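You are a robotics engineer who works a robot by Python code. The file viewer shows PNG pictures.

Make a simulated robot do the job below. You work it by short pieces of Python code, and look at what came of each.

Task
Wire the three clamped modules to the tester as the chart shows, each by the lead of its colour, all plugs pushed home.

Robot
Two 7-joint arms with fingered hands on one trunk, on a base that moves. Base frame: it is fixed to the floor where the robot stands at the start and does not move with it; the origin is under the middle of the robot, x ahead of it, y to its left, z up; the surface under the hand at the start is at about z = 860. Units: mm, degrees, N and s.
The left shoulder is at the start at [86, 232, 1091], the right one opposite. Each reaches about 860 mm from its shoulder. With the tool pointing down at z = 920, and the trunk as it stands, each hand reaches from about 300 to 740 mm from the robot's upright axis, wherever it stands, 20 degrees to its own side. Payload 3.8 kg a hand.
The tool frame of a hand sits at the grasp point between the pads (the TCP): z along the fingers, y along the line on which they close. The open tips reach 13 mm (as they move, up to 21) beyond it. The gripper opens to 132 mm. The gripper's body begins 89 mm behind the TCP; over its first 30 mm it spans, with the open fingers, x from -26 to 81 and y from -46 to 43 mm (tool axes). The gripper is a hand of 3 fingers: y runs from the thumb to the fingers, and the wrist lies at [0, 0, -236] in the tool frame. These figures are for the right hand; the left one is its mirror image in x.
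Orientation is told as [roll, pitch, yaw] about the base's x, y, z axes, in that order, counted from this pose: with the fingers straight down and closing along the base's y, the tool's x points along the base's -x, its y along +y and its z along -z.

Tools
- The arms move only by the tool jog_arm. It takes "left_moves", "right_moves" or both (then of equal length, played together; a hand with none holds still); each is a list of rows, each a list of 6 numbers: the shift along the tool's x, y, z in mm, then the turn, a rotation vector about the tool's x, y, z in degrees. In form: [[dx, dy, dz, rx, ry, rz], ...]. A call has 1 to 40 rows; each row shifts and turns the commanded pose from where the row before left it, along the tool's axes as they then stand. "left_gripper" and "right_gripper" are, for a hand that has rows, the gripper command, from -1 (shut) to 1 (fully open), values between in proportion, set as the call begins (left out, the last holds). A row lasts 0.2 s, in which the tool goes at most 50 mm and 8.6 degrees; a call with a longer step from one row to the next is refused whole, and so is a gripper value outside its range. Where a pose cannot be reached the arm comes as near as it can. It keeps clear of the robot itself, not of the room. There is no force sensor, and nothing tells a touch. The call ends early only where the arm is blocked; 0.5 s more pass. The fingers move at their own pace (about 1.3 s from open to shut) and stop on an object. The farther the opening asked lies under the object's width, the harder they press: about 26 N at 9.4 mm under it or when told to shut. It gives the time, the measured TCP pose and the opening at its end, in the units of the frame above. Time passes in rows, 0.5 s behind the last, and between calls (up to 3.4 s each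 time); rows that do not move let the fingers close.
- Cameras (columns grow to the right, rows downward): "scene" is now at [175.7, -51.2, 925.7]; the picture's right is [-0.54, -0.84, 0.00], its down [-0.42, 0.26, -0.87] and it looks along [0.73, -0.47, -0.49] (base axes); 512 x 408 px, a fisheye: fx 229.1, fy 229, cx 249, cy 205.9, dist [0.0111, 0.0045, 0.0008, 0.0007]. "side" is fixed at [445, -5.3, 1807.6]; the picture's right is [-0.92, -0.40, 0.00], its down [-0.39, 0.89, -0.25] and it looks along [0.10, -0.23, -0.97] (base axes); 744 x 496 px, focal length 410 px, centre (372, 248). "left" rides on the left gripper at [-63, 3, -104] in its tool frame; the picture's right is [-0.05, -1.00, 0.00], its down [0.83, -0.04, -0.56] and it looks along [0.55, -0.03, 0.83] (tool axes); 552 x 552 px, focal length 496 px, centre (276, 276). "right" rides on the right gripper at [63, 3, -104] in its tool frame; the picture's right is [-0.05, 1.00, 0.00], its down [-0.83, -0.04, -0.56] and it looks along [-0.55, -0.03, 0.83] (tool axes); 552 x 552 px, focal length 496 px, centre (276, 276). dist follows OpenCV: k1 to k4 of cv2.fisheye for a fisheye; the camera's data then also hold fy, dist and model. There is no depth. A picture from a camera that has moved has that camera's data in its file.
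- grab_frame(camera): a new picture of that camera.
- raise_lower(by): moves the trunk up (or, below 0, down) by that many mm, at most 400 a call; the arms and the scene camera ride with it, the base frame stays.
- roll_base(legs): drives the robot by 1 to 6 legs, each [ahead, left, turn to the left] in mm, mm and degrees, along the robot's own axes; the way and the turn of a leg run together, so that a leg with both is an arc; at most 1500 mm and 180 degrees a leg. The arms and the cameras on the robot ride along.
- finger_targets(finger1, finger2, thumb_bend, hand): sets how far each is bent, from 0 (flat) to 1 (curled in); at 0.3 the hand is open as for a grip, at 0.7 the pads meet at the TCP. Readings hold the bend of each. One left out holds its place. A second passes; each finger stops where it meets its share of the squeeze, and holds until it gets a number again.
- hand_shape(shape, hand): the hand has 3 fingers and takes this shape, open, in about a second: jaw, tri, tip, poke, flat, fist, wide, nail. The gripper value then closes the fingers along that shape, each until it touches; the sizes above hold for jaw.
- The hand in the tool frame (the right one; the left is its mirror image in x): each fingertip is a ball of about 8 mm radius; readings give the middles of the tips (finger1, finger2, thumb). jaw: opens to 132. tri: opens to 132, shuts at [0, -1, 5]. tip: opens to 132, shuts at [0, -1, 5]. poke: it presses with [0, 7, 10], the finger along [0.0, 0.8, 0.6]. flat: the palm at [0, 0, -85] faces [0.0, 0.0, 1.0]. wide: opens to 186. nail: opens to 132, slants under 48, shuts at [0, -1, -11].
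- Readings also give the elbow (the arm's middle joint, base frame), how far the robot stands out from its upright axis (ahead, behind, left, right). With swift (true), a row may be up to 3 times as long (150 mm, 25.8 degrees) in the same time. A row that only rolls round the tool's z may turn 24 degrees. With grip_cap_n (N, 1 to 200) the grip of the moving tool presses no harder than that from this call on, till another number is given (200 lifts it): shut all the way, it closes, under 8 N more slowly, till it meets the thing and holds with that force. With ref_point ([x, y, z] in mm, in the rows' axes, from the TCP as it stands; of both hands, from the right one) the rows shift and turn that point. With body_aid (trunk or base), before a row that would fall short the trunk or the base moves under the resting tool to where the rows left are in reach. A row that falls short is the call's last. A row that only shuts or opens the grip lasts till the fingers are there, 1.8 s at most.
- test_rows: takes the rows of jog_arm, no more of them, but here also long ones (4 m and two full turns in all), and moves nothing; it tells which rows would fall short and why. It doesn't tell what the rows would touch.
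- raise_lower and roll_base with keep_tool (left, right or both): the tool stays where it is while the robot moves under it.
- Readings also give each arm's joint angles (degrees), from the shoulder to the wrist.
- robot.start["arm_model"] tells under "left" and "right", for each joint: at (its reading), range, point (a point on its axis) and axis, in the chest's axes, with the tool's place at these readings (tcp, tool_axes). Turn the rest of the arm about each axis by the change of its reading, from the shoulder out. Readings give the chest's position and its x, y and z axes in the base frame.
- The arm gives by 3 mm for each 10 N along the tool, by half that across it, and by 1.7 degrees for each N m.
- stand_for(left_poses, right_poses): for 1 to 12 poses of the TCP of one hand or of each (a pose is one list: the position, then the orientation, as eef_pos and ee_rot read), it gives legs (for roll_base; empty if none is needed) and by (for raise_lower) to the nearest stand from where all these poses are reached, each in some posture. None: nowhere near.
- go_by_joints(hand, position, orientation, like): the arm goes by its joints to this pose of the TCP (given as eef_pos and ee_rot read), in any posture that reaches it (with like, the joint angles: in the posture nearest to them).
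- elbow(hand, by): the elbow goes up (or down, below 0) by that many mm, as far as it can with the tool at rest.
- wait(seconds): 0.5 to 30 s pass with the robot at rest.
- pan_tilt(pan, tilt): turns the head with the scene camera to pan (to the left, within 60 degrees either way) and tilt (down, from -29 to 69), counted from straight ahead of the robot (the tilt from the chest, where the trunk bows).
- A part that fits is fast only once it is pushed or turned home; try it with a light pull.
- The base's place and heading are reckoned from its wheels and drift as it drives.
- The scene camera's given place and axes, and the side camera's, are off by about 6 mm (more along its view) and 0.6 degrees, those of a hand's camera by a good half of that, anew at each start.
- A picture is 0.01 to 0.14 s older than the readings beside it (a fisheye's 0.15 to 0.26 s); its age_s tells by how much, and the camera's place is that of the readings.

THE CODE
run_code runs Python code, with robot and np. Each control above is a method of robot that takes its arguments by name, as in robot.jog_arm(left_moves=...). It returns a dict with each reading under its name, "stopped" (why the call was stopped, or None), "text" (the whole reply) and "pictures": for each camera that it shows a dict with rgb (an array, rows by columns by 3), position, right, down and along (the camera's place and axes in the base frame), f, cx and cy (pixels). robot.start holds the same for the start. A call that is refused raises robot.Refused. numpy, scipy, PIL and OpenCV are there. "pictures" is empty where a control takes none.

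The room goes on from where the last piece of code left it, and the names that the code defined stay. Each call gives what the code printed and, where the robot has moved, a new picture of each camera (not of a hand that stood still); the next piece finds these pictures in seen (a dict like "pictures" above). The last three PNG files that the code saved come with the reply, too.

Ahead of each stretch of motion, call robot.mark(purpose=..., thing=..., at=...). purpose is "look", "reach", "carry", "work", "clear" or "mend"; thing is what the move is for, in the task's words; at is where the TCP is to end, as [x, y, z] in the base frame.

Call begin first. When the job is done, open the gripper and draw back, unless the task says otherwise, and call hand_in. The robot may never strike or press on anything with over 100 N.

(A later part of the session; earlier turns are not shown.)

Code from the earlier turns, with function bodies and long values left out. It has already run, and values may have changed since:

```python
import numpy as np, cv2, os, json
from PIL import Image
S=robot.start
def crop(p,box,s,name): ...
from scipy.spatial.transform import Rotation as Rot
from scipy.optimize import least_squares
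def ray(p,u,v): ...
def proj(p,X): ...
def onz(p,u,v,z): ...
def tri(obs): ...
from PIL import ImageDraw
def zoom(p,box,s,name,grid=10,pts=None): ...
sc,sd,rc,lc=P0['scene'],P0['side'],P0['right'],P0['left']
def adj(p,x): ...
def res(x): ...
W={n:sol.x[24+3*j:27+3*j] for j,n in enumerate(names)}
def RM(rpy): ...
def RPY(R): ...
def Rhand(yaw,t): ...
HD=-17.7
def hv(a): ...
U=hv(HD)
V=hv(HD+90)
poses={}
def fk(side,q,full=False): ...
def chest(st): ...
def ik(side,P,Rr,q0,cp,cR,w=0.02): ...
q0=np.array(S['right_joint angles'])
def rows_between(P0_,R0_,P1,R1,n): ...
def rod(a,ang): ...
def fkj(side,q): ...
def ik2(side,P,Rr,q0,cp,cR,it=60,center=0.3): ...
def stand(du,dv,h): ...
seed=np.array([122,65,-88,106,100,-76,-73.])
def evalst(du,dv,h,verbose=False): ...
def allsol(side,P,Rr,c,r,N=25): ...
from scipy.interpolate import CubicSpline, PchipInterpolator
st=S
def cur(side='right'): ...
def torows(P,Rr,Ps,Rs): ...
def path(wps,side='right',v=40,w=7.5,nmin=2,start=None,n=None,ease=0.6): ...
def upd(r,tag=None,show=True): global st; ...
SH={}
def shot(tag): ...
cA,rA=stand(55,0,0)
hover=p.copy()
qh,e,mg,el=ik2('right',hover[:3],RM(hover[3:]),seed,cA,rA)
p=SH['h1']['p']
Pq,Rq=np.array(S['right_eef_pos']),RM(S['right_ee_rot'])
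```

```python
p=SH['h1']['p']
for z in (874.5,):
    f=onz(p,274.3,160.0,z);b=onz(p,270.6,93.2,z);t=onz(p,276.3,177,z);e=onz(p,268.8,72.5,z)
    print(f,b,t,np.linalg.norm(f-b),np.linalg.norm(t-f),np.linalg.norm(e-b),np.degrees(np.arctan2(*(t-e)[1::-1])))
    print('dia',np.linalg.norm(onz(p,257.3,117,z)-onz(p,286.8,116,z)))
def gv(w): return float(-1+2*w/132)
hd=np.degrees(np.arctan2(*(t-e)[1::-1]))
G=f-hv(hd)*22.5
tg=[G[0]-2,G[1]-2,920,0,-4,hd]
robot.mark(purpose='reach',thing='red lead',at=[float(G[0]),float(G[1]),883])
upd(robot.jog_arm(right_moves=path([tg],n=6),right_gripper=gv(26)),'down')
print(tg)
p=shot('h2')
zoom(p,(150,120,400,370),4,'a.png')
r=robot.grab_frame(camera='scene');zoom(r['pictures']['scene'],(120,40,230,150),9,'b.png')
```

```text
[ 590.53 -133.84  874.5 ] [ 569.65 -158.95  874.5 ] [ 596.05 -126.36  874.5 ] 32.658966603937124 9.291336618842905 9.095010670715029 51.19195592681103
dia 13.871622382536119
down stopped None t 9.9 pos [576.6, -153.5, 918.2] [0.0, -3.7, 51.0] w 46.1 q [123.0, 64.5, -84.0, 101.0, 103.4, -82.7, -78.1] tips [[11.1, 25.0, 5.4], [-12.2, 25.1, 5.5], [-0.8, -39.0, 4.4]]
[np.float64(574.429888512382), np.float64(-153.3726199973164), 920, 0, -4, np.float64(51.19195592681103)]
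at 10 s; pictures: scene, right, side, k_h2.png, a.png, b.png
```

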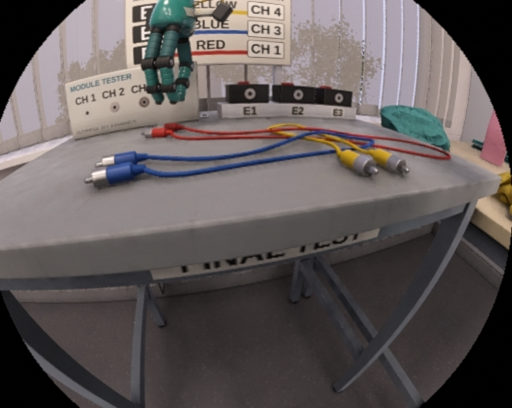

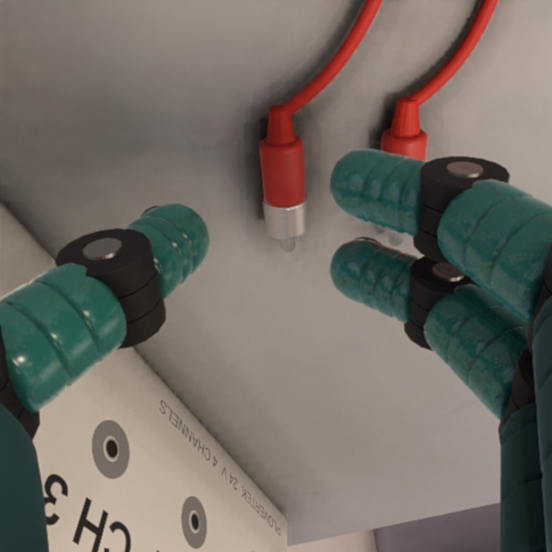

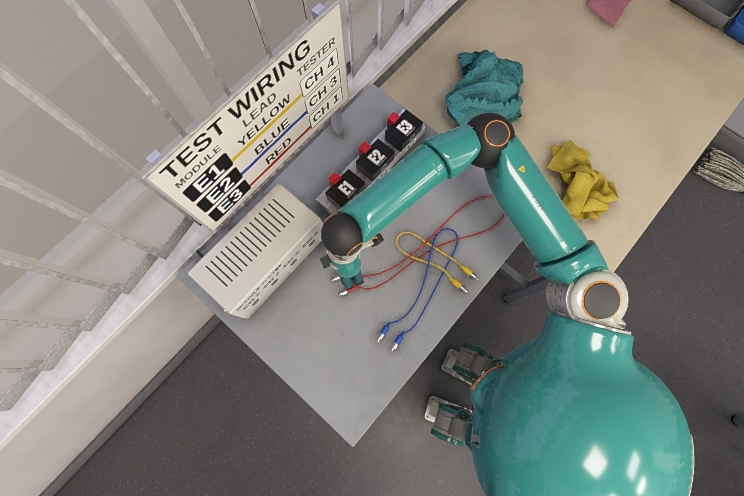

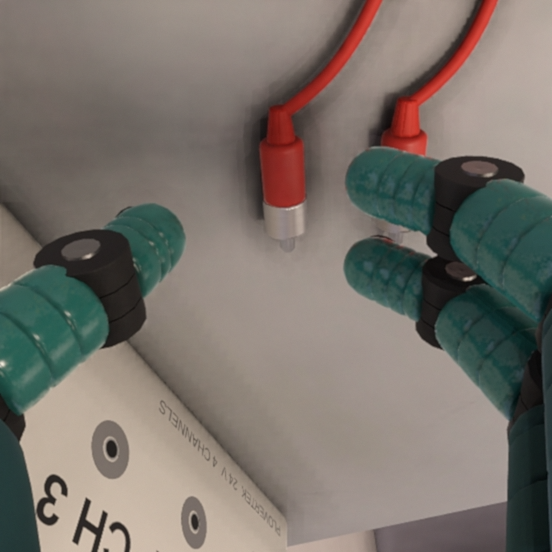

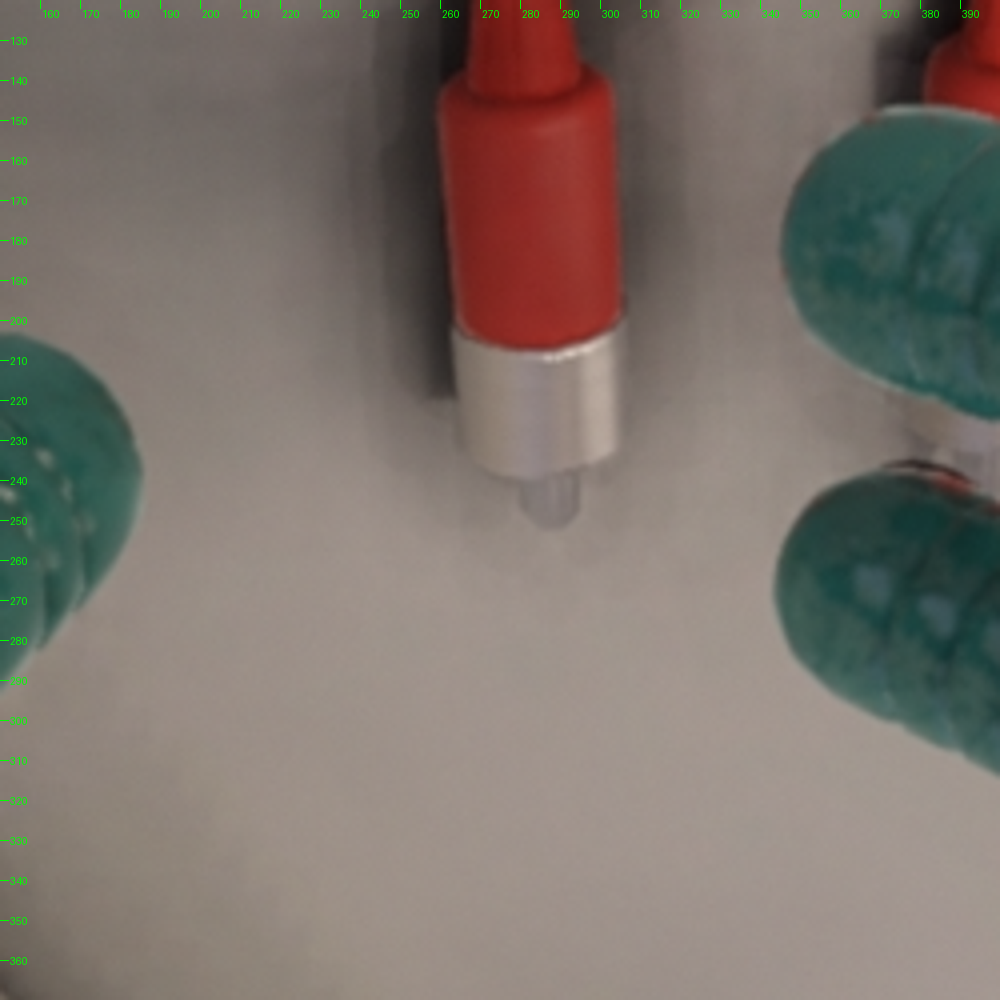

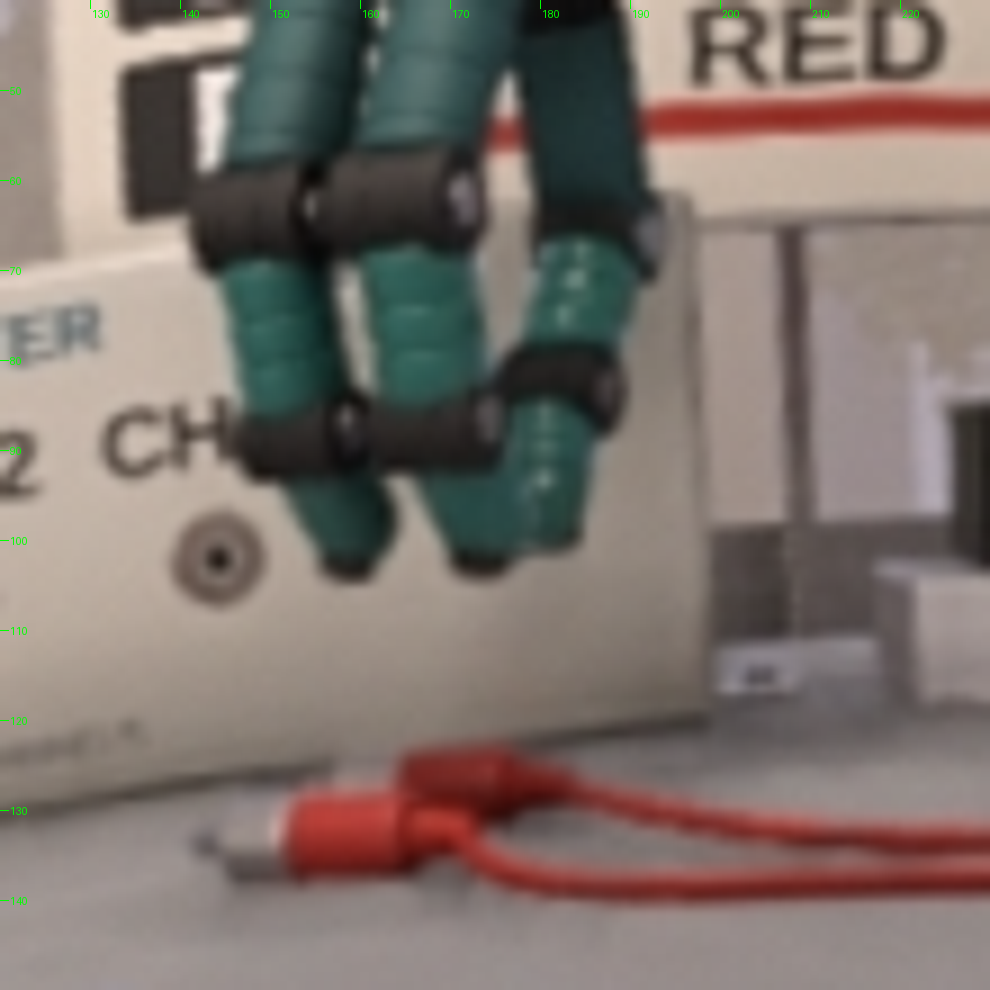

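```python
r=robot.grab_frame(camera='right'); print(r.keys()); print(r['text'])
print(open('now.json').read()[:1500])
p=shot('h2b')
CAMN=dict(position=np.array([63,3,-104.]),right=SH['h1']['R'].T@SH['h1']['p']['right'],down=SH['h1']['R'].T@SH['h1']['p']['down'],along=SH['h1']['R'].T@SH['h1']['p']['along'],f=495.7,cx=276.,cy=276.)
print(CAMN)
def onplane(c,u,v,ax,val):
    o,d=ray(c,u,v);return o+d*(val-o[ax])/d[ax]
print('thumb dip',onplane(CAMN,103,247,0,10),'f1 dip',onplane(CAMN,464,168,0,22),'f2 dip',onplane(CAMN,447,270,0,-2))
print('thumb tip',onplane(CAMN,178,235,0,0),'f1 tip',onplane(CAMN,365,183,0,12),'f2',onplane(CAMN,362,268,0,-12))
zoom(p,(40,90,552,400),2,'a.png',grid=20)
r=robot.grab_frame(camera='left');zoom(r['pictures']['left'],(240,380,420,552),6,'b.png')
```

```text
dict_keys(['stopped', 'text', 'taken', 'pictures'])
taken
{"scene": "pics/035_scene", "right": "pics/035_right", "left": "pics/035_left", "side": "pics/035_side"}
{'position': array([  63.,    3., -104.]), 'right': array([-0.06,  1.  ,  0.  ]), 'down': array([-0.83, -0.04, -0.55]), 'along': array([-0.55, -0.03,  0.83]), 'f': 495.7, 'cx': 276.0, 'cy': 276.0}
thumb dip [ 10.   -38.44  -9.8 ] f1 dip [22.   39.9  -4.63] f2 dip [-2.   38.93 -6.98]
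thumb tip [  0.   -27.26  12.6 ] f1 tip [12.   22.22 13.16] f2 [-12.    22.1   10.79]
at 10 s; pictures: k_h2b.png, a.png, b.png
```

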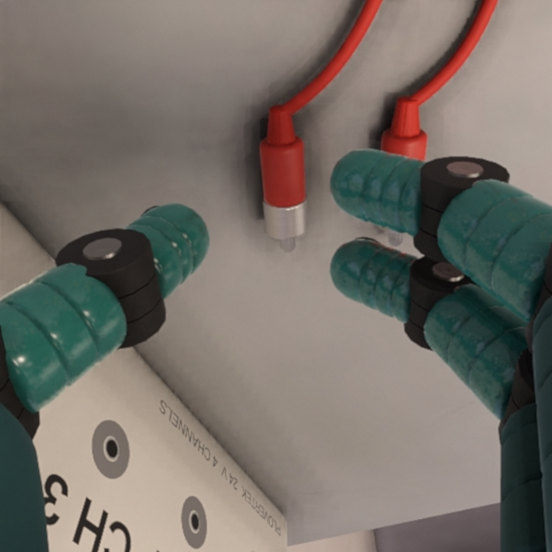

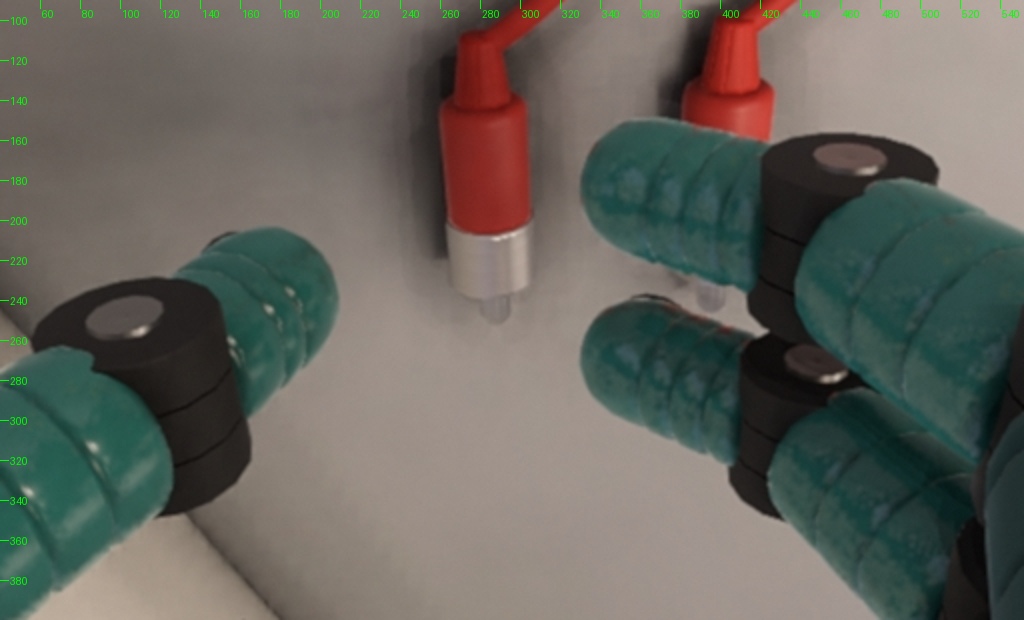

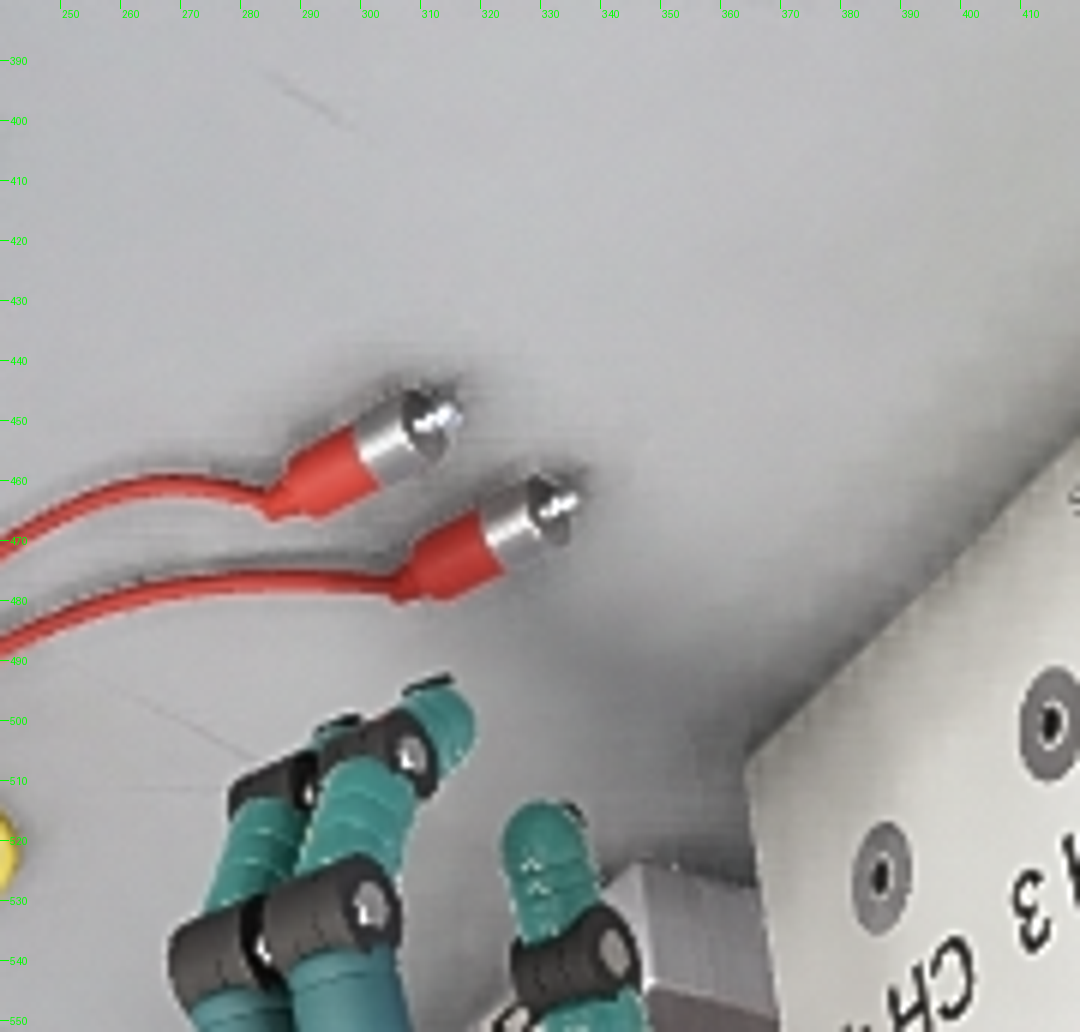

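```python
from scipy.ndimage import map_coordinates, gaussian_filter
def projN(p,X):
    d=np.atleast_2d(X)-p['position'];z=d@p['along']
    return np.stack([p['cx']+p['f']*(d@p['right'])/z,p['cy']+p['f']*(d@p['down'])/z],1)
def samp(img,uv):
    return np.stack([map_coordinates(img[:,:,c],[uv[...,1]-0.5,uv[...,0]-0.5],order=1,mode='nearest') for c in range(img.shape[2])],-1)
def edges(img,uv,nr,rad=3.0,tang=1.0):
    ts=np.arange(-rad-0.5,rad+0.51,0.25);tg=np.stack([-nr[:,1],nr[:,0]],1)
    pr=0
    for k in(-1,0,1): pr=pr+samp(img,uv[:,None,:]+ts[None,:,None]*nr[:,None,:]+k*tang*tg[:,None,:])/3
    g=np.linalg.norm(pr[:,4:]-pr[:,:-4],axis=2);tc=ts[2:-2]
    out=[];wt=[]
    for gi in g:
        j=np.argmax(gi*np.exp(-(tc/(rad*1.5))**2))
        m=(np.abs(tc-tc[j])<=1.25);w=np.maximum(gi-0.5*gi[j],0)*m
        out.append((w*tc).sum()/max(w.sum(),1e-9));wt.append(gi[j] if 0<j<len(tc)-1 else 0)
    return uv+np.array(out)[:,None]*nr,np.array(wt)
def basis(n):
    n=n/np.linalg.norm(n);a=np.cross([0,0,1.],n) if abs(n[2])<0.9 else np.cross([1.,0,0],n);a/=np.linalg.norm(a);return a,np.cross(n,a)
def circ(C,n,r,ang):
    a,b=basis(n);return C+r*(np.cos(ang)[:,None]*a+np.sin(ang)[:,None]*b)
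def curve_n(p,fn,t):
    uv=projN(p,fn(t));d=projN(p,fn(t+1e-3))-uv;d/=np.linalg.norm(d,axis=1)[:,None];return uv,np.stack([d[:,1],-d[:,0]],1)
def isgreen(img,uv):
    c=samp(img,uv);return (c[:,1]>c[:,0]*1.25+4)&(c[:,1]>c[:,2]*0.95)
def fitring(p,uv0,dist0,n,r=10.0,mask=None,rads=(5,3,2)):
    img=gaussian_filter(np.asarray(p['rgb'],float),(0.5,0.5,0));o,d=ray(p,*uv0);C=o+d*dist0
    ang=np.linspace(0,2*np.pi,72,endpoint=False)
    for rad in rads:
        uv,nr=curve_n(p,lambda t:circ(C,n,r,t),ang);e,w=edges(img,uv,nr,rad)
        ok=(w>0.35*np.median(w))&(uv.min(1)>3)&(uv.max(1)<549)
        if mask is not None: ok&=mask(uv)
        def f(x):
            u2,n2=curve_n(p,lambda t:circ(x,n,r,t),ang);return ((e-u2)*n2).sum(1)[ok]
        s=least_squares(f,C,loss='soft_l1',f_scale=0.2);C=s.x
    return C,float(np.sqrt(np.mean(s.fun**2))),e[ok]
RINGS={}
def ringobs(tag,name,uv0,X0=None,**kw):
    p=SH[tag]['p'];X0=W[name] if X0 is None else X0
    C,rms,e=fitring(p,uv0,np.linalg.norm(X0-p['position']),U,**kw)
    RINGS[tag,name]=(projN(p,C)[0],np.linalg.norm(C-p['position']),e)
    print(tag,name,C,'uv',RINGS[tag,name][0],'d',round(RINGS[tag,name][1],1),'d0',round(np.linalg.norm(X0-p['position']),1),'rms',round(rms,2),len(e));return C
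SH['s0']=dict(p=rc,P=np.array(S['right_eef_pos']),R=RM(S['right_ee_rot']))
for n,uv in dict(CH4=(455.5,513),CH3=(518,522),E1=(294.5,487.5),E2=(167.5,468),E3=(31,446.5)).items(): ringobs('s0',n,uv,rads=(3,2,2))
for n,uv in dict(CH4=(79,229),CH3=(153.5,318),CH2=(210,386.5),CH1=(256.5,441)).items(): ringobs('h1',n,uv,rads=(3,2,2))
for n,uv in dict(CH2=(111,448),CH1=(194.5,522)).items(): ringobs('h2b',n,uv,rads=(3,2,2))
def fitball(p,uv0,r0,a0,a1):
    img=gaussian_filter(np.asarray(p['rgb'],float),(0.5,0.5,0));x=np.array([*uv0,r0],float);ang=np.radians(np.linspace(a0,a1,40));nr=np.stack([np.cos(ang),np.sin(ang)],1)
    for rad in(5,3,2):
        e,w=edges(img,x[:2]+x[2]*nr,nr,rad)
        s=least_squares(lambda y:np.linalg.norm(e-y[:2],axis=1)-y[2],x,loss='soft_l1',f_scale=0.3);x=s.x
    return x,np.std(s.fun)
p=SH['h2b']['p']
B=[fitball(p,(365,183),34,130,270),fitball(p,(360,268),29,130,260),fitball(p,(178,235),32,-100,25)]
for b in B: print(b, 8*495.7/b[0][2])
```

```text
s0 CH4 [ 652.5  -178.87  920.58] uv [455.48 512.83] d 489.1 d0 502.2 rms 0.06 72
s0 CH3 [ 668.61 -123.64  921.42] uv [517.83 522.5 ] d 519.3 d0 534.8 rms 0.08 72
s0 E1 [ 589.52 -313.62  933.77] uv [294.43 487.72] d 410.8 d0 446.3 rms 0.08 72
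s0 E2 [ 561.48 -406.14  933.01] uv [167.71 468.02] d 399.8 d0 433.4 rms 0.05 72
s0 E3 [ 533.39 -499.32  932.13] uv [ 31.38 446.8 ] d 412.3 d0 444.0 rms 0.08 72
h1 CH4 [ 659.79 -183.56  922.19] uv [ 78.76 229.14] d 231.8 d0 240.9 rms 0.1 72
h1 CH3 [ 677.71 -128.36  921.49] uv [153.31 318.25] d 255.7 d0 265.6 rms 0.09 72
h1 CH2 [695.92 -72.62 920.6 ] uv [210.82 386.94] d 289.9 d0 300.6 rms 0.1 72
h1 CH1 [714.7  -15.98 919.37] uv [256.46 441.56] d 332.1 d0 341.6 rms 0.1 72
h2b CH2 [ 660.89 -137.97  926.29] uv [109.84 437.54] d 172.9 d0 243.7 rms 1.12 60
h2b CH1 [693.88 -73.3  918.58] uv [194.61 521.8 ] d 231.9 d0 290.9 rms 0.15 72
(array([363.33, 183.21,  33.11]), np.float64(0.29087518951321956)) 119.77164513371437
(array([359.71, 269.36,  29.52]), np.float64(0.1839326324360585)) 134.33328114608037
(array([173.07, 239.9 ,  35.92]), np.float64(0.23144776812190804)) 110.4136069273397
at 10 s; pictures: none, as the robot has not moved
```

```python
GAM=2.2
def prep(p): return 255*(np.asarray(p['rgb'],float)/255)**GAM
def fitring(p,uv0,dist0,n,r=10.5,mask=None,rads=(5,3,2)):
    img=gaussian_filter(prep(p),(0.5,0.5,0));o,d=ray(p,*uv0);C=o+d*dist0
    ang=np.linspace(0,2*np.pi,72,endpoint=False)
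    for rad in rads:
        uv,nr=curve_n(p,lambda t:circ(C,n,r,t),ang);e,w=edges(img,uv,nr,rad)
        ok=(w>0.35*np.median(w))&(uv.min(1)>3)&(uv.max(1)<549)
        if mask is not None: ok&=mask(uv)
        def f(x):
            u2,n2=curve_n(p,lambda t:circ(x,n,r,t),ang);return ((e-u2)*n2).sum(1)[ok]
        s=least_squares(f,C,loss='soft_l1',f_scale=0.2);C=s.x
    return C,float(np.sqrt(np.mean(s.fun**2))),e[ok]
RINGS={}
for n,uv in dict(CH4=(455.5,513),CH3=(518,522),E1=(294.5,487.5),E2=(167.5,468),E3=(31,446.5)).items(): ringobs('s0',n,uv,rads=(3,2,2))
for n,uv in dict(CH4=(79,229),CH3=(153.5,318),CH2=(210,386.5),CH1=(256.5,441)).items(): ringobs('h1',n,uv,rads=(3,2,2))
for n,uv in dict(CH3=(111,448),CH2=(194.5,522)).items(): ringobs('h2b',n,uv,rads=(3,2,2))
zoom(SH['h2b']['p'],(70,400,230,552),6,'a.png',pts=np.vstack([RINGS['h2b','CH3'][2][::6],RINGS['h2b','CH2'][2][::6]]))
```

```text
s0 CH4 [ 667.45 -174.08  911.86] uv [455.48 512.82] d 507.0 d0 502.2 rms 0.08 72
s0 CH3 [ 684.75 -116.56  912.4 ] uv [517.83 522.49] d 539.1 d0 534.8 rms 0.09 72
s0 E1 [ 616.87 -313.94  915.97] uv [294.43 487.73] d 443.4 d0 446.3 rms 0.07 72
s0 E2 [ 585.64 -413.53  915.84] uv [167.7  468.03] d 430.4 d0 433.4 rms 0.06 72
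s0 E3 [ 555.08 -513.62  915.14] uv [ 31.36 446.82] d 443.4 d0 444.0 rms 0.06 72
h1 CH4 [ 665.67 -182.43  914.54] uv [ 78.77 229.14] d 241.6 d0 240.9 rms 0.12 72
h1 CH3 [ 684.16 -125.01  914.02] uv [153.31 318.25] d 266.1 d0 265.6 rms 0.11 72
h1 CH2 [702.6  -67.38 913.62] uv [210.82 386.94] d 300.9 d0 300.6 rms 0.14 72
h1 CH1 [721.65  -9.05 912.77] uv [256.47 441.57] d 344.0 d0 341.6 rms 0.15 72
h2b CH3 [ 682.65 -124.93  914.41] uv [111.6  448.82] d 200.7 d0 201.9 rms 0.17 72
h2b CH2 [700.62 -67.88 914.42] uv [194.62 521.86] d 241.5 d0 243.7 rms 0.18 69
at 10 s; pictures: a.png
```

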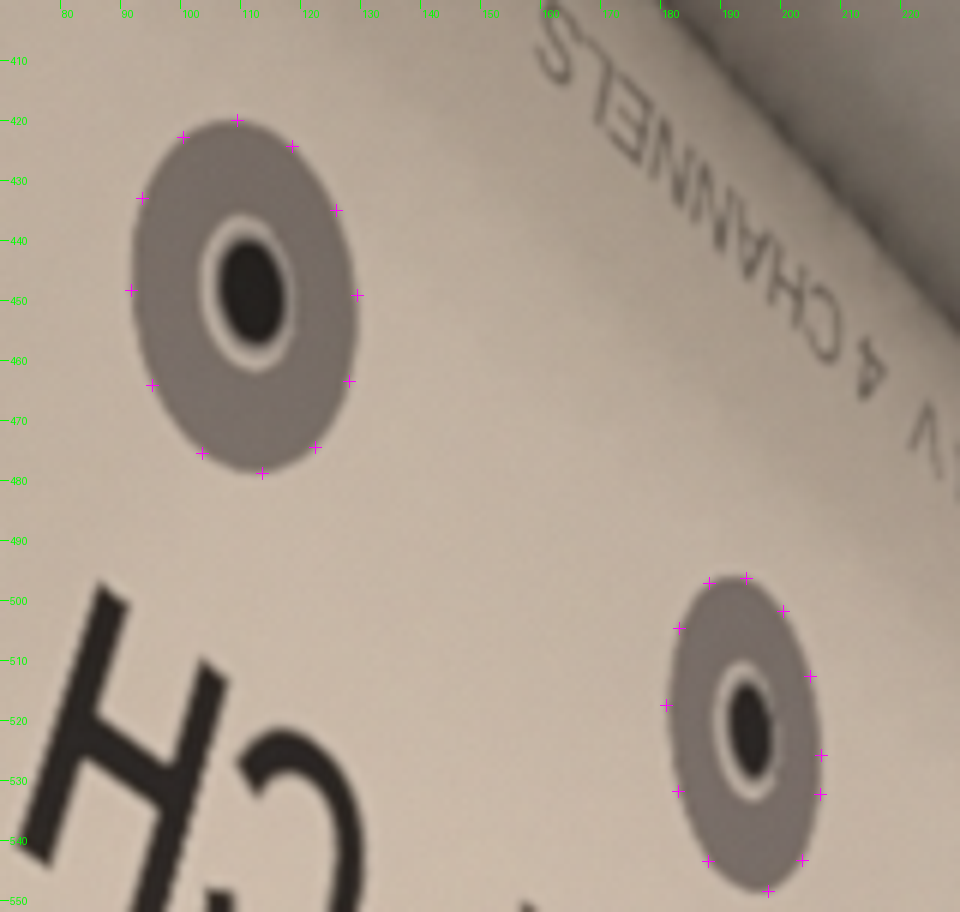

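```python
DIM=dict(r=7.0,rs=7.0,Ls=12.0,Lb=32.5,rp=2.5,Lp=9.5)
def axis_of(h,pt): 
    h,pt=np.radians(h),np.radians(pt);return np.array([np.cos(h)*np.cos(pt),np.sin(h)*np.cos(pt),np.sin(pt)])
def plugcurves(p,x,D):
    F=x[:3];a=axis_of(x[3],x[4]);c=p['position']-F;cp_=c-(c@a)*a;dist=np.linalg.norm(cp_);e1=cp_/dist;e2=np.cross(a,e1)
    out={}
    def sil(r,sg): 
        k=r/dist;return r*(k*e1+sg*np.sqrt(1-k*k)*e2)
    for sg,nm in((1,'L'),(-1,'R')):
        out['b'+nm]=curve_n(p,lambda t:F+t[:,None]*a+sil(D['r'],sg),np.linspace(-D['Lb']+3,-D['Ls']-1.5,14))
        out['s'+nm]=curve_n(p,lambda t:F+t[:,None]*a+sil(D['rs'],sg),np.linspace(-D['Ls']+1.5,-1.5,8))
    arc=lambda s,r:(lambda t:F+s*a+r*(np.cos(t)[:,None]*e1+np.sin(t)[:,None]*e2))
    out['front']=curve_n(p,arc(0,D['rs']),np.linspace(-1.2,1.2,16))
    out['mid']=curve_n(p,arc(-D['Ls'],D['r']),np.linspace(-1.1,1.1,14))
    Cc=F+(D['Lp']-D['rp'])*a;v=p['position']-Cc;v/=np.linalg.norm(v);fw=a-(a@v)*v;fw/=np.linalg.norm(fw)
    out['tip']=curve_n(p,lambda t:Cc+D['rp']*(np.cos(t)[:,None]*fw+np.sin(t)[:,None]*e2),np.linspace(-1.5,1.5,12))
    out['rear']=curve_n(p,arc(-D['Lb']+0.5,D['r']-0.3),np.linspace(-0.8,0.8,10))
    return out
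def fitplug(p,x0,D=None,free=(),parts=('bL','bR','sL','sR','front','mid','tip'),prior=None,rads=(5,3,2,2),name=None,box=None,s=6):
    D=dict(DIM if D is None else D);raw=np.asarray(p['rgb'],float);img=gaussian_filter(prep(p),(0.5,0.5,0))
    x=np.concatenate([x0,[D[k] for k in free]])
    def cur_(x):
        d={**D,**dict(zip(free,x[5:]))};c=plugcurves(p,x,d);return np.vstack([c[k][0] for k in parts]),np.vstack([c[k][1] for k in parts])
    for rad in rads:
        uv,nr=cur_(x);e,w=edges(img,uv,nr,rad)
        ok=(w>1.0)&~isgreen(raw,uv+4*nr)&~isgreen(raw,uv-4*nr)&~isgreen(raw,uv)
        def f(x):
            u2,n2=cur_(x);r=((e-u2)*n2).sum(1)[ok]
            return r if prior is None else np.concatenate([r,prior(x)])
        sl=least_squares(f,x,loss='soft_l1',f_scale=0.3);x=sl.x
    cov=np.linalg.pinv(sl.jac.T@sl.jac)*0.3**2
    if name:
        uv,nr=cur_(x)
        if box is None:
            c0=uv.mean(0);box=(c0[0]-70,c0[1]-80,c0[0]+70,c0[1]+80)
        im=zoom(p,box,s,None);d=ImageDraw.Draw(im);x0_,y0_=int(box[0]),int(box[1])
        for k,(cu,_) in plugcurves(p,x,{**D,**dict(zip(free,x[5:]))}).items():
            d.line([((a-x0_)*s,(b-y0_)*s) for a,b in cu],fill=(0,255,255))
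        for a,b in e[ok]: d.ellipse([(a-x0_)*s-1.5,(b-y0_)*s-1.5,(a-x0_)*s+1.5,(b-y0_)*s+1.5],fill=(255,255,0))
        im.save(name)
    return x,float(np.sqrt(np.mean(sl.fun[:ok.sum()]**2))),np.sqrt(np.diag(cov))
flat=lambda z:(lambda x:np.array([(x[2]-z)*10,x[4]*10]))
fr=('r','rs','Ls','rp','Lp')
p=SH['h1']['p'];print(fitplug(p,[*onz(p,274.3,160,874),51,0],free=fr,prior=flat(874),name='a.png',rads=(3,2,2)))
p=SH['h2b']['p'];print(fitplug(p,[*onz(p,285.5,229,874),51,0],free=fr,prior=flat(874),name='b.png',rads=(4,3,2,2)))
p=SH['s0']['p'];print(fitplug(p,[*onz(p,369,43,874),163,0],free=fr,prior=flat(874),name='c.png',rads=(3,2,2),box=(320,10,470,160)))
```

```text
(array([ 590.35, -133.9 ,  874.  ,   50.5 ,    0.  ,    6.75,    6.42,   12.  ,    2.41,    9.41]), 0.46729279387999395, array([0.07, 0.08, 0.03, 0.15, 0.03, 0.03, 0.09, 0.11, 0.11, 0.16]))
(array([ 589.4 , -133.61,  874.  ,   51.11,    0.  ,    6.78,    6.5 ,   11.97,    2.72,    9.38]), 0.6490008631494698, array([0.08, 0.08, 0.03, 0.14, 0.03, 0.02, 0.07, 0.11, 0.36, 0.18]))
(array([ 289.98, -262.73,  874.  ,  163.06,    0.  ,    6.71,    7.3 ,   12.08,    0.89,    8.36]), 0.2953134391797582, array([0.05, 0.04, 0.03, 0.13, 0.03, 0.03, 0.04, 0.07, 0.14, 0.09]))
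at 10 s; pictures: a.png, b.png, c.png
```

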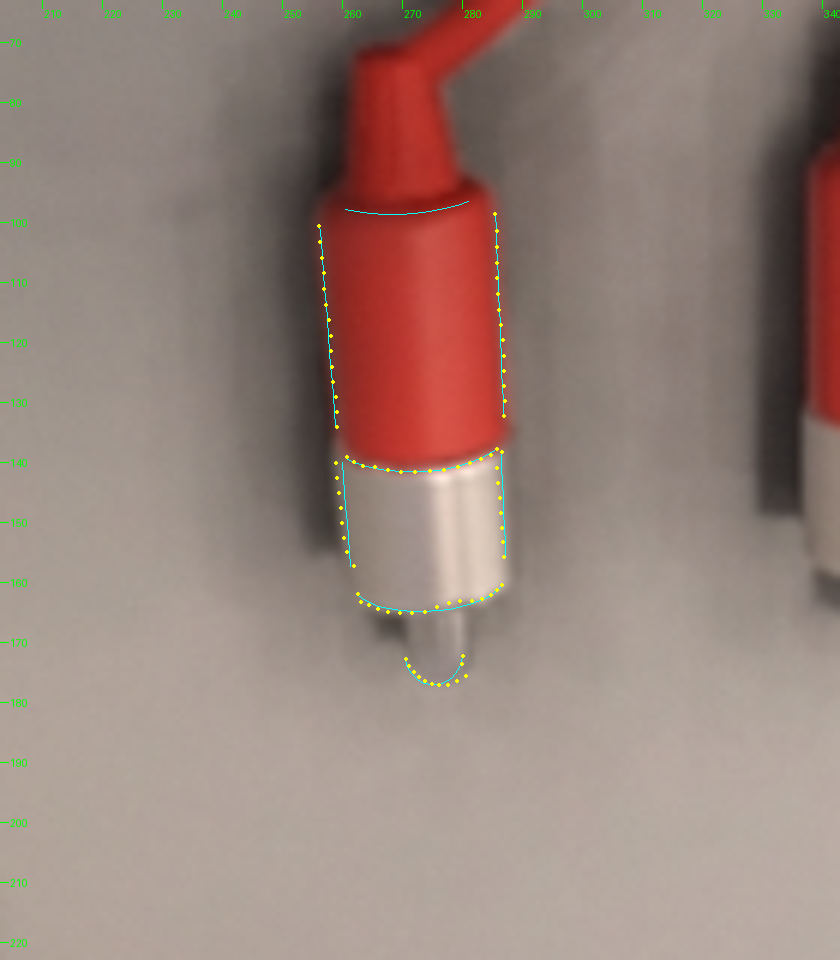

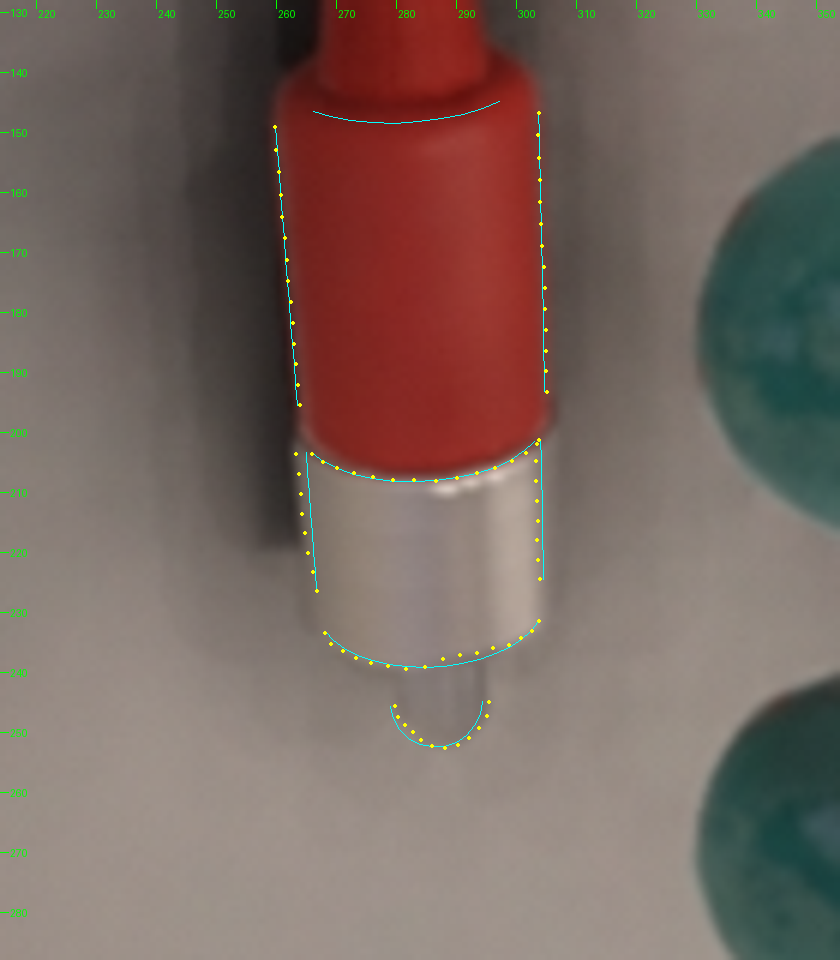

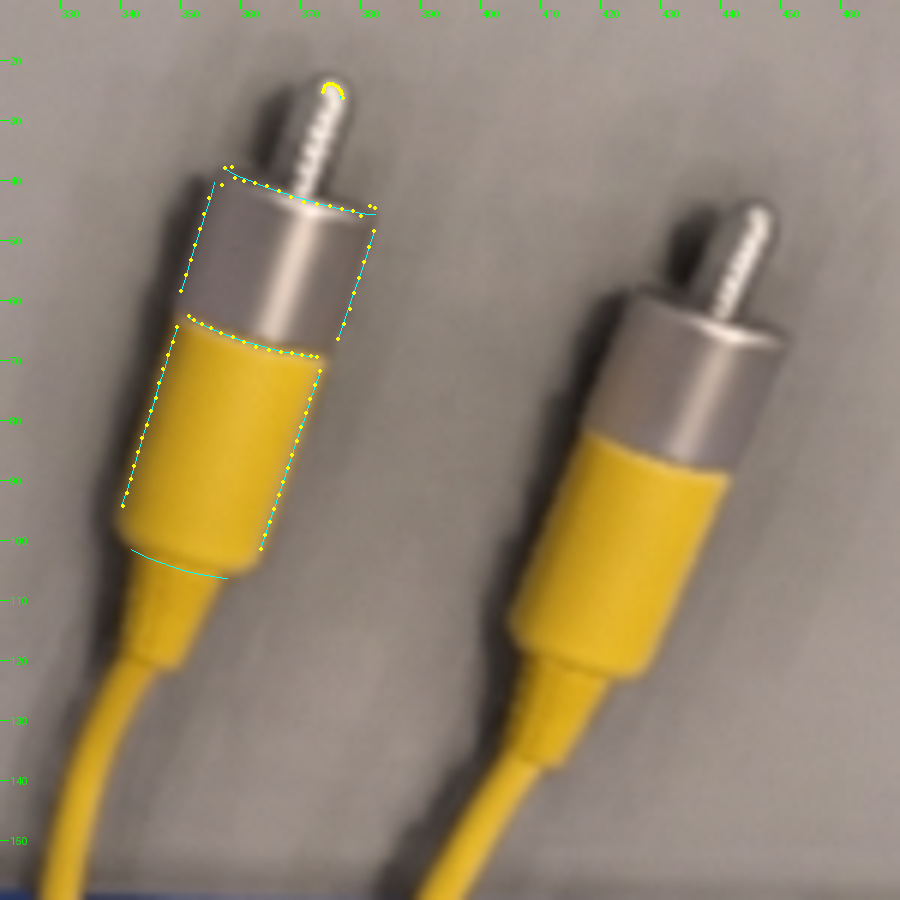

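```python
DIM=dict(r=6.75,rs=7.1,Ls=12.0,Lb=32.3,rp=2.5,Lp=9.6)
PARTS=('bL','bR','front','mid','tip')
PL={}
def plugobs(tag,name,uv,hd,z=874,**kw):
    p=SH[tag]['p'];x,rms,sd_=fitplug(p,[*onz(p,*uv,z),hd,0],prior=flat(z),parts=kw.pop('parts',PARTS),**kw)
    a=axis_of(x[3],0);PL[tag,name]=(projN(p,x[:3])[0],projN(p,x[:3]-12*a)[0],x);print(tag,name,x,round(rms,2));return x
plugobs('h1','R2',(274.3,160),51,rads=(3,2,2));plugobs('h1','R1',(351,154.5),51,rads=(3,2,2));plugobs('h2b','R2',(285.5,229),51,rads=(4,3,2))
Rn=np.stack([CAMN['right'],CAMN['down'],CAMN['along']],1);Rn=Rot.from_matrix(Rn).as_matrix()
def camtool(m):
    Rm=Rot.from_rotvec(np.radians(m[3:6])).as_matrix()@Rn
    return dict(position=np.array([63,3,-104.])+m[:3],right=Rm[:,0],down=Rm[:,1],along=Rm[:,2],f=495.7,cx=276.,cy=276.)
def toolpose(tag):
    s=SH[tag];p=s['p'];Rc=Rot.from_matrix(np.stack([p['right'],p['down'],p['along']],1)).as_matrix()@Rn.T
    Pc=p['position']-Rc@np.array([63,3,-104.])
    Rm=Rot.from_matrix([Rc,s['R']]).mean().as_matrix()
    return (Pc+s['P'])/2,Rm
def camworld(P,Rr,m,rgb=None):
    c=camtool(m);return dict(position=P+Rr@c['position'],right=Rr@c['right'],down=Rr@c['down'],along=Rr@c['along'],f=495.7,cx=276.,cy=276.,rgb=rgb)
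BALLS=[(np.array([11.7,5.4]),B[0][0]),(np.array([-12.1,5.4]),B[1][0]),(np.array([0,4.4]),B[2][0])]
SOCK=['CH1','CH2','CH3','CH4','E1','E2','E3']
def BA(verbose=True):
    tags=sorted({t for t,_ in RINGS}|{t for t,_ in PL});pl=sorted({n for _,n in PL});TP={t:toolpose(t) for t in tags}
    # x: mount6, ringscale, zplug, zsock, tester(u,v,head,pitch), modules(u,v,head,pitch), drift(3), plugs xy, shots 6 each
    x0=np.concatenate([np.zeros(6),[1,874,915],[688,120,HD,60],[687,-218,HD,104.4],np.zeros(3),np.concatenate([[v[2][:2] for (t,n),v in PL.items() if n==k][0] for k in pl]),np.zeros(6*len(tags))])
    def socks(x):
        o={}
        for i,n in enumerate(SOCK):
            g=x[9:13] if i<4 else x[13:17];k=(1.5-i) if i<4 else (5-i)
            o[n]=U*g[0]+V*g[1]+hv(g[2]+90)*g[3]*k+[0,0,x[8]]
        return o
    i0=20+2*len(pl)
    def poses_(x):
        o={}
        for j,t in enumerate(tags):
            d=x[i0+6*j:i0+6*j+6];P,Rr=TP[t];P=P+d[:3];Rr=Rot.from_rotvec(np.radians(d[3:])).as_matrix()@Rr
            if t=='s0':
                Rz=Rot.from_euler('z',x[19],degrees=True).as_matrix();P=Rz@P+[x[17],x[18],0];Rr=Rz@Rr
            o[t]=(P,Rr)
        return o
    def f(x):
        so=socks(x);cw={t:camworld(P,Rr,x[:6]) for t,(P,Rr) in poses_(x).items()};r=[]
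        for (t,n),(uv,d,e) in RINGS.items():
            r+=list((projN(cw[t],so[n])[0]-uv)/0.2);r.append((np.linalg.norm(so[n]-cw[t]['position'])-d*x[6])/(d*d*2.5e-5))
        for (t,n),(uv,uv2,_) in PL.items():
            k=pl.index(n);r+=list((projN(cw[t],[x[20+2*k],x[21+2*k],x[7]])[0]-uv)/0.5)
        c=camtool(x[:6]);ys=[]
        for (xx,zz),b in BALLS:
            q=onplane(c,b[0],b[1],2,zz);r.append((q[0]-xx)/0.5);ys.append(q[1])
        r+=list(x[:3]/3)+list(x[3:6]/0.35)+[(x[6]-1)/0.02]+list(x[17:19]/3)+[x[19]/0.3]
        d=x[i0:].reshape(-1,6);r+=list((d[:,:3]/0.55).ravel())+list((d[:,3:]/0.1).ravel())
        return np.array(r)
    s=least_squares(f,x0,loss='soft_l1',f_scale=2);x=s.x;sd_=np.sqrt(np.diag(np.linalg.pinv(s.jac.T@s.jac)))
    if verbose: print('cost',round(s.cost,1),'n',len(s.fun),'\nmount',x[:6],sd_[:6],'\nscale,zplug,zsock',x[6:9].round(3),sd_[6:9],'\ntester',x[9:13],sd_[9:13],'mod',x[13:17],sd_[13:17],'drift',x[17:20])
    return dict(m=x[:6],scale=x[6],zp=x[7],so=socks(x),pl={n:x[20+2*k:22+2*k] for k,n in enumerate(pl)},po=poses_(x),hT=x[11],hM=x[15])
E=BA();print(E['pl'],E['so']);print({t:(P,RPY(Rr)) for t,(P,Rr) in E['po'].items()})
c=camtool(E['m'])
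for (xx,zz),b in BALLS: print(onplane(c,b[0],b[1],2,zz))
print('thumb dip',onplane(c,103,247,0,10),'f1 dip',onplane(c,464,168,0,22),'f2 dip',onplane(c,447,270,0,-2))
```

```text
h1 R2 [ 590.   -133.77  874.     51.3    -0.  ] 0.49
h1 R1 [ 560.25 -110.3   874.     51.41   -0.  ] 0.53
h2b R2 [ 589.07 -133.49  874.     51.88   -0.01] 0.6
cost 3.7 n 70 
mount [-3.51 -0.91  0.45 -0.15 -0.02  0.14] [1.2  2.61 2.06 0.17 0.16 0.3 ] 
scale,zplug,zsock [  1.01 871.64 912.37] [0.01 3.5  2.34] 
tester [692.06 121.45 -17.7   60.43] [3.   1.97 0.32 0.46] mod [ 691.16 -221.03  -17.87  105.68] [3.35 2.35 0.38 0.68] drift [-0.32 -1.75 -0.12]
{'R1': array([ 562.69, -107.96]), 'R2': array([ 592.56, -131.72])} {'CH1': array([723.79,  -8.35, 912.37]), 'CH2': array([705.41, -65.92, 912.37]), 'CH3': array([ 687.03, -123.5 ,  912.37]), 'CH4': array([ 668.65, -181.07,  912.37]), 'E1': array([ 623.67, -320.13,  912.37]), 'E2': array([ 591.24, -420.71,  912.37]), 'E3': array([ 558.82, -521.29,  912.37])}
{'h1': (array([ 565.46, -159.25, 1004.91]), array([ 0.12, -3.88, 50.58])), 'h2b': (array([ 577.1 , -152.4 ,  919.27]), array([ 0.07, -3.82, 51.1 ])), 's0': (array([ 307.25, -315.36, 1054.49]), array([ 0.03,  0.01, -0.03]))}
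[11.94 19.73  5.4 ]
[-12.2   19.74   5.4 ]
[ -0.08 -27.25   4.4 ]
thumb dip [ 10.   -36.57 -15.37] f1 dip [ 22.    35.87 -13.04] f2 dip [ -2.    36.09 -12.03]
at 10 s; pictures: none, as the robot has not moved
```

```python
hd=51.5;F=np.array([*E['pl']['R2'],E['zp']]);P,Rr=E['po']['h2b']
G=F-hv(hd)*22.9-hv(hd+90)*1.5;G[2]=885
def relmove(wps,Pfrom,Rfrom,**kw):
    return path(wps,start=[*Pfrom,*RPY(Rfrom)],**kw)
rows=relmove([[*G,0,-4,hd]],P,Rr,n=4);print(G,np.array(rows).sum(0))
upd(robot.jog_arm(right_moves=rows),'down2')
p=shot('h3')
zoom(p,(130,140,430,400),4,'a.png')
r=robot.grab_frame(camera='scene');zoom(r['pictures']['scene'],(130,90,210,150),12,'b.png')
r=robot.grab_frame(camera='left');zoom(r['pictures']['left'],(260,420,370,530),9,'c.png')
```

```text
[ 579.47 -150.58  885.  ] [-0.58 -0.74 34.38  0.05 -0.18 -0.4 ]
down2 stopped None t 11.6 pos [578.7, -151.8, 884.8] [0.0, -4.3, 51.4] w 26.1 q [121.9, 64.3, -87.1, 102.3, 101.5, -78.2, -78.0] tips [[12.4, 21.1, 5.2], [-12.4, 21.4, 5.6], [-0.2, -22.3, 3.6]]
at 12 s; pictures: scene, right, side, a.png, b.png, c.png
```

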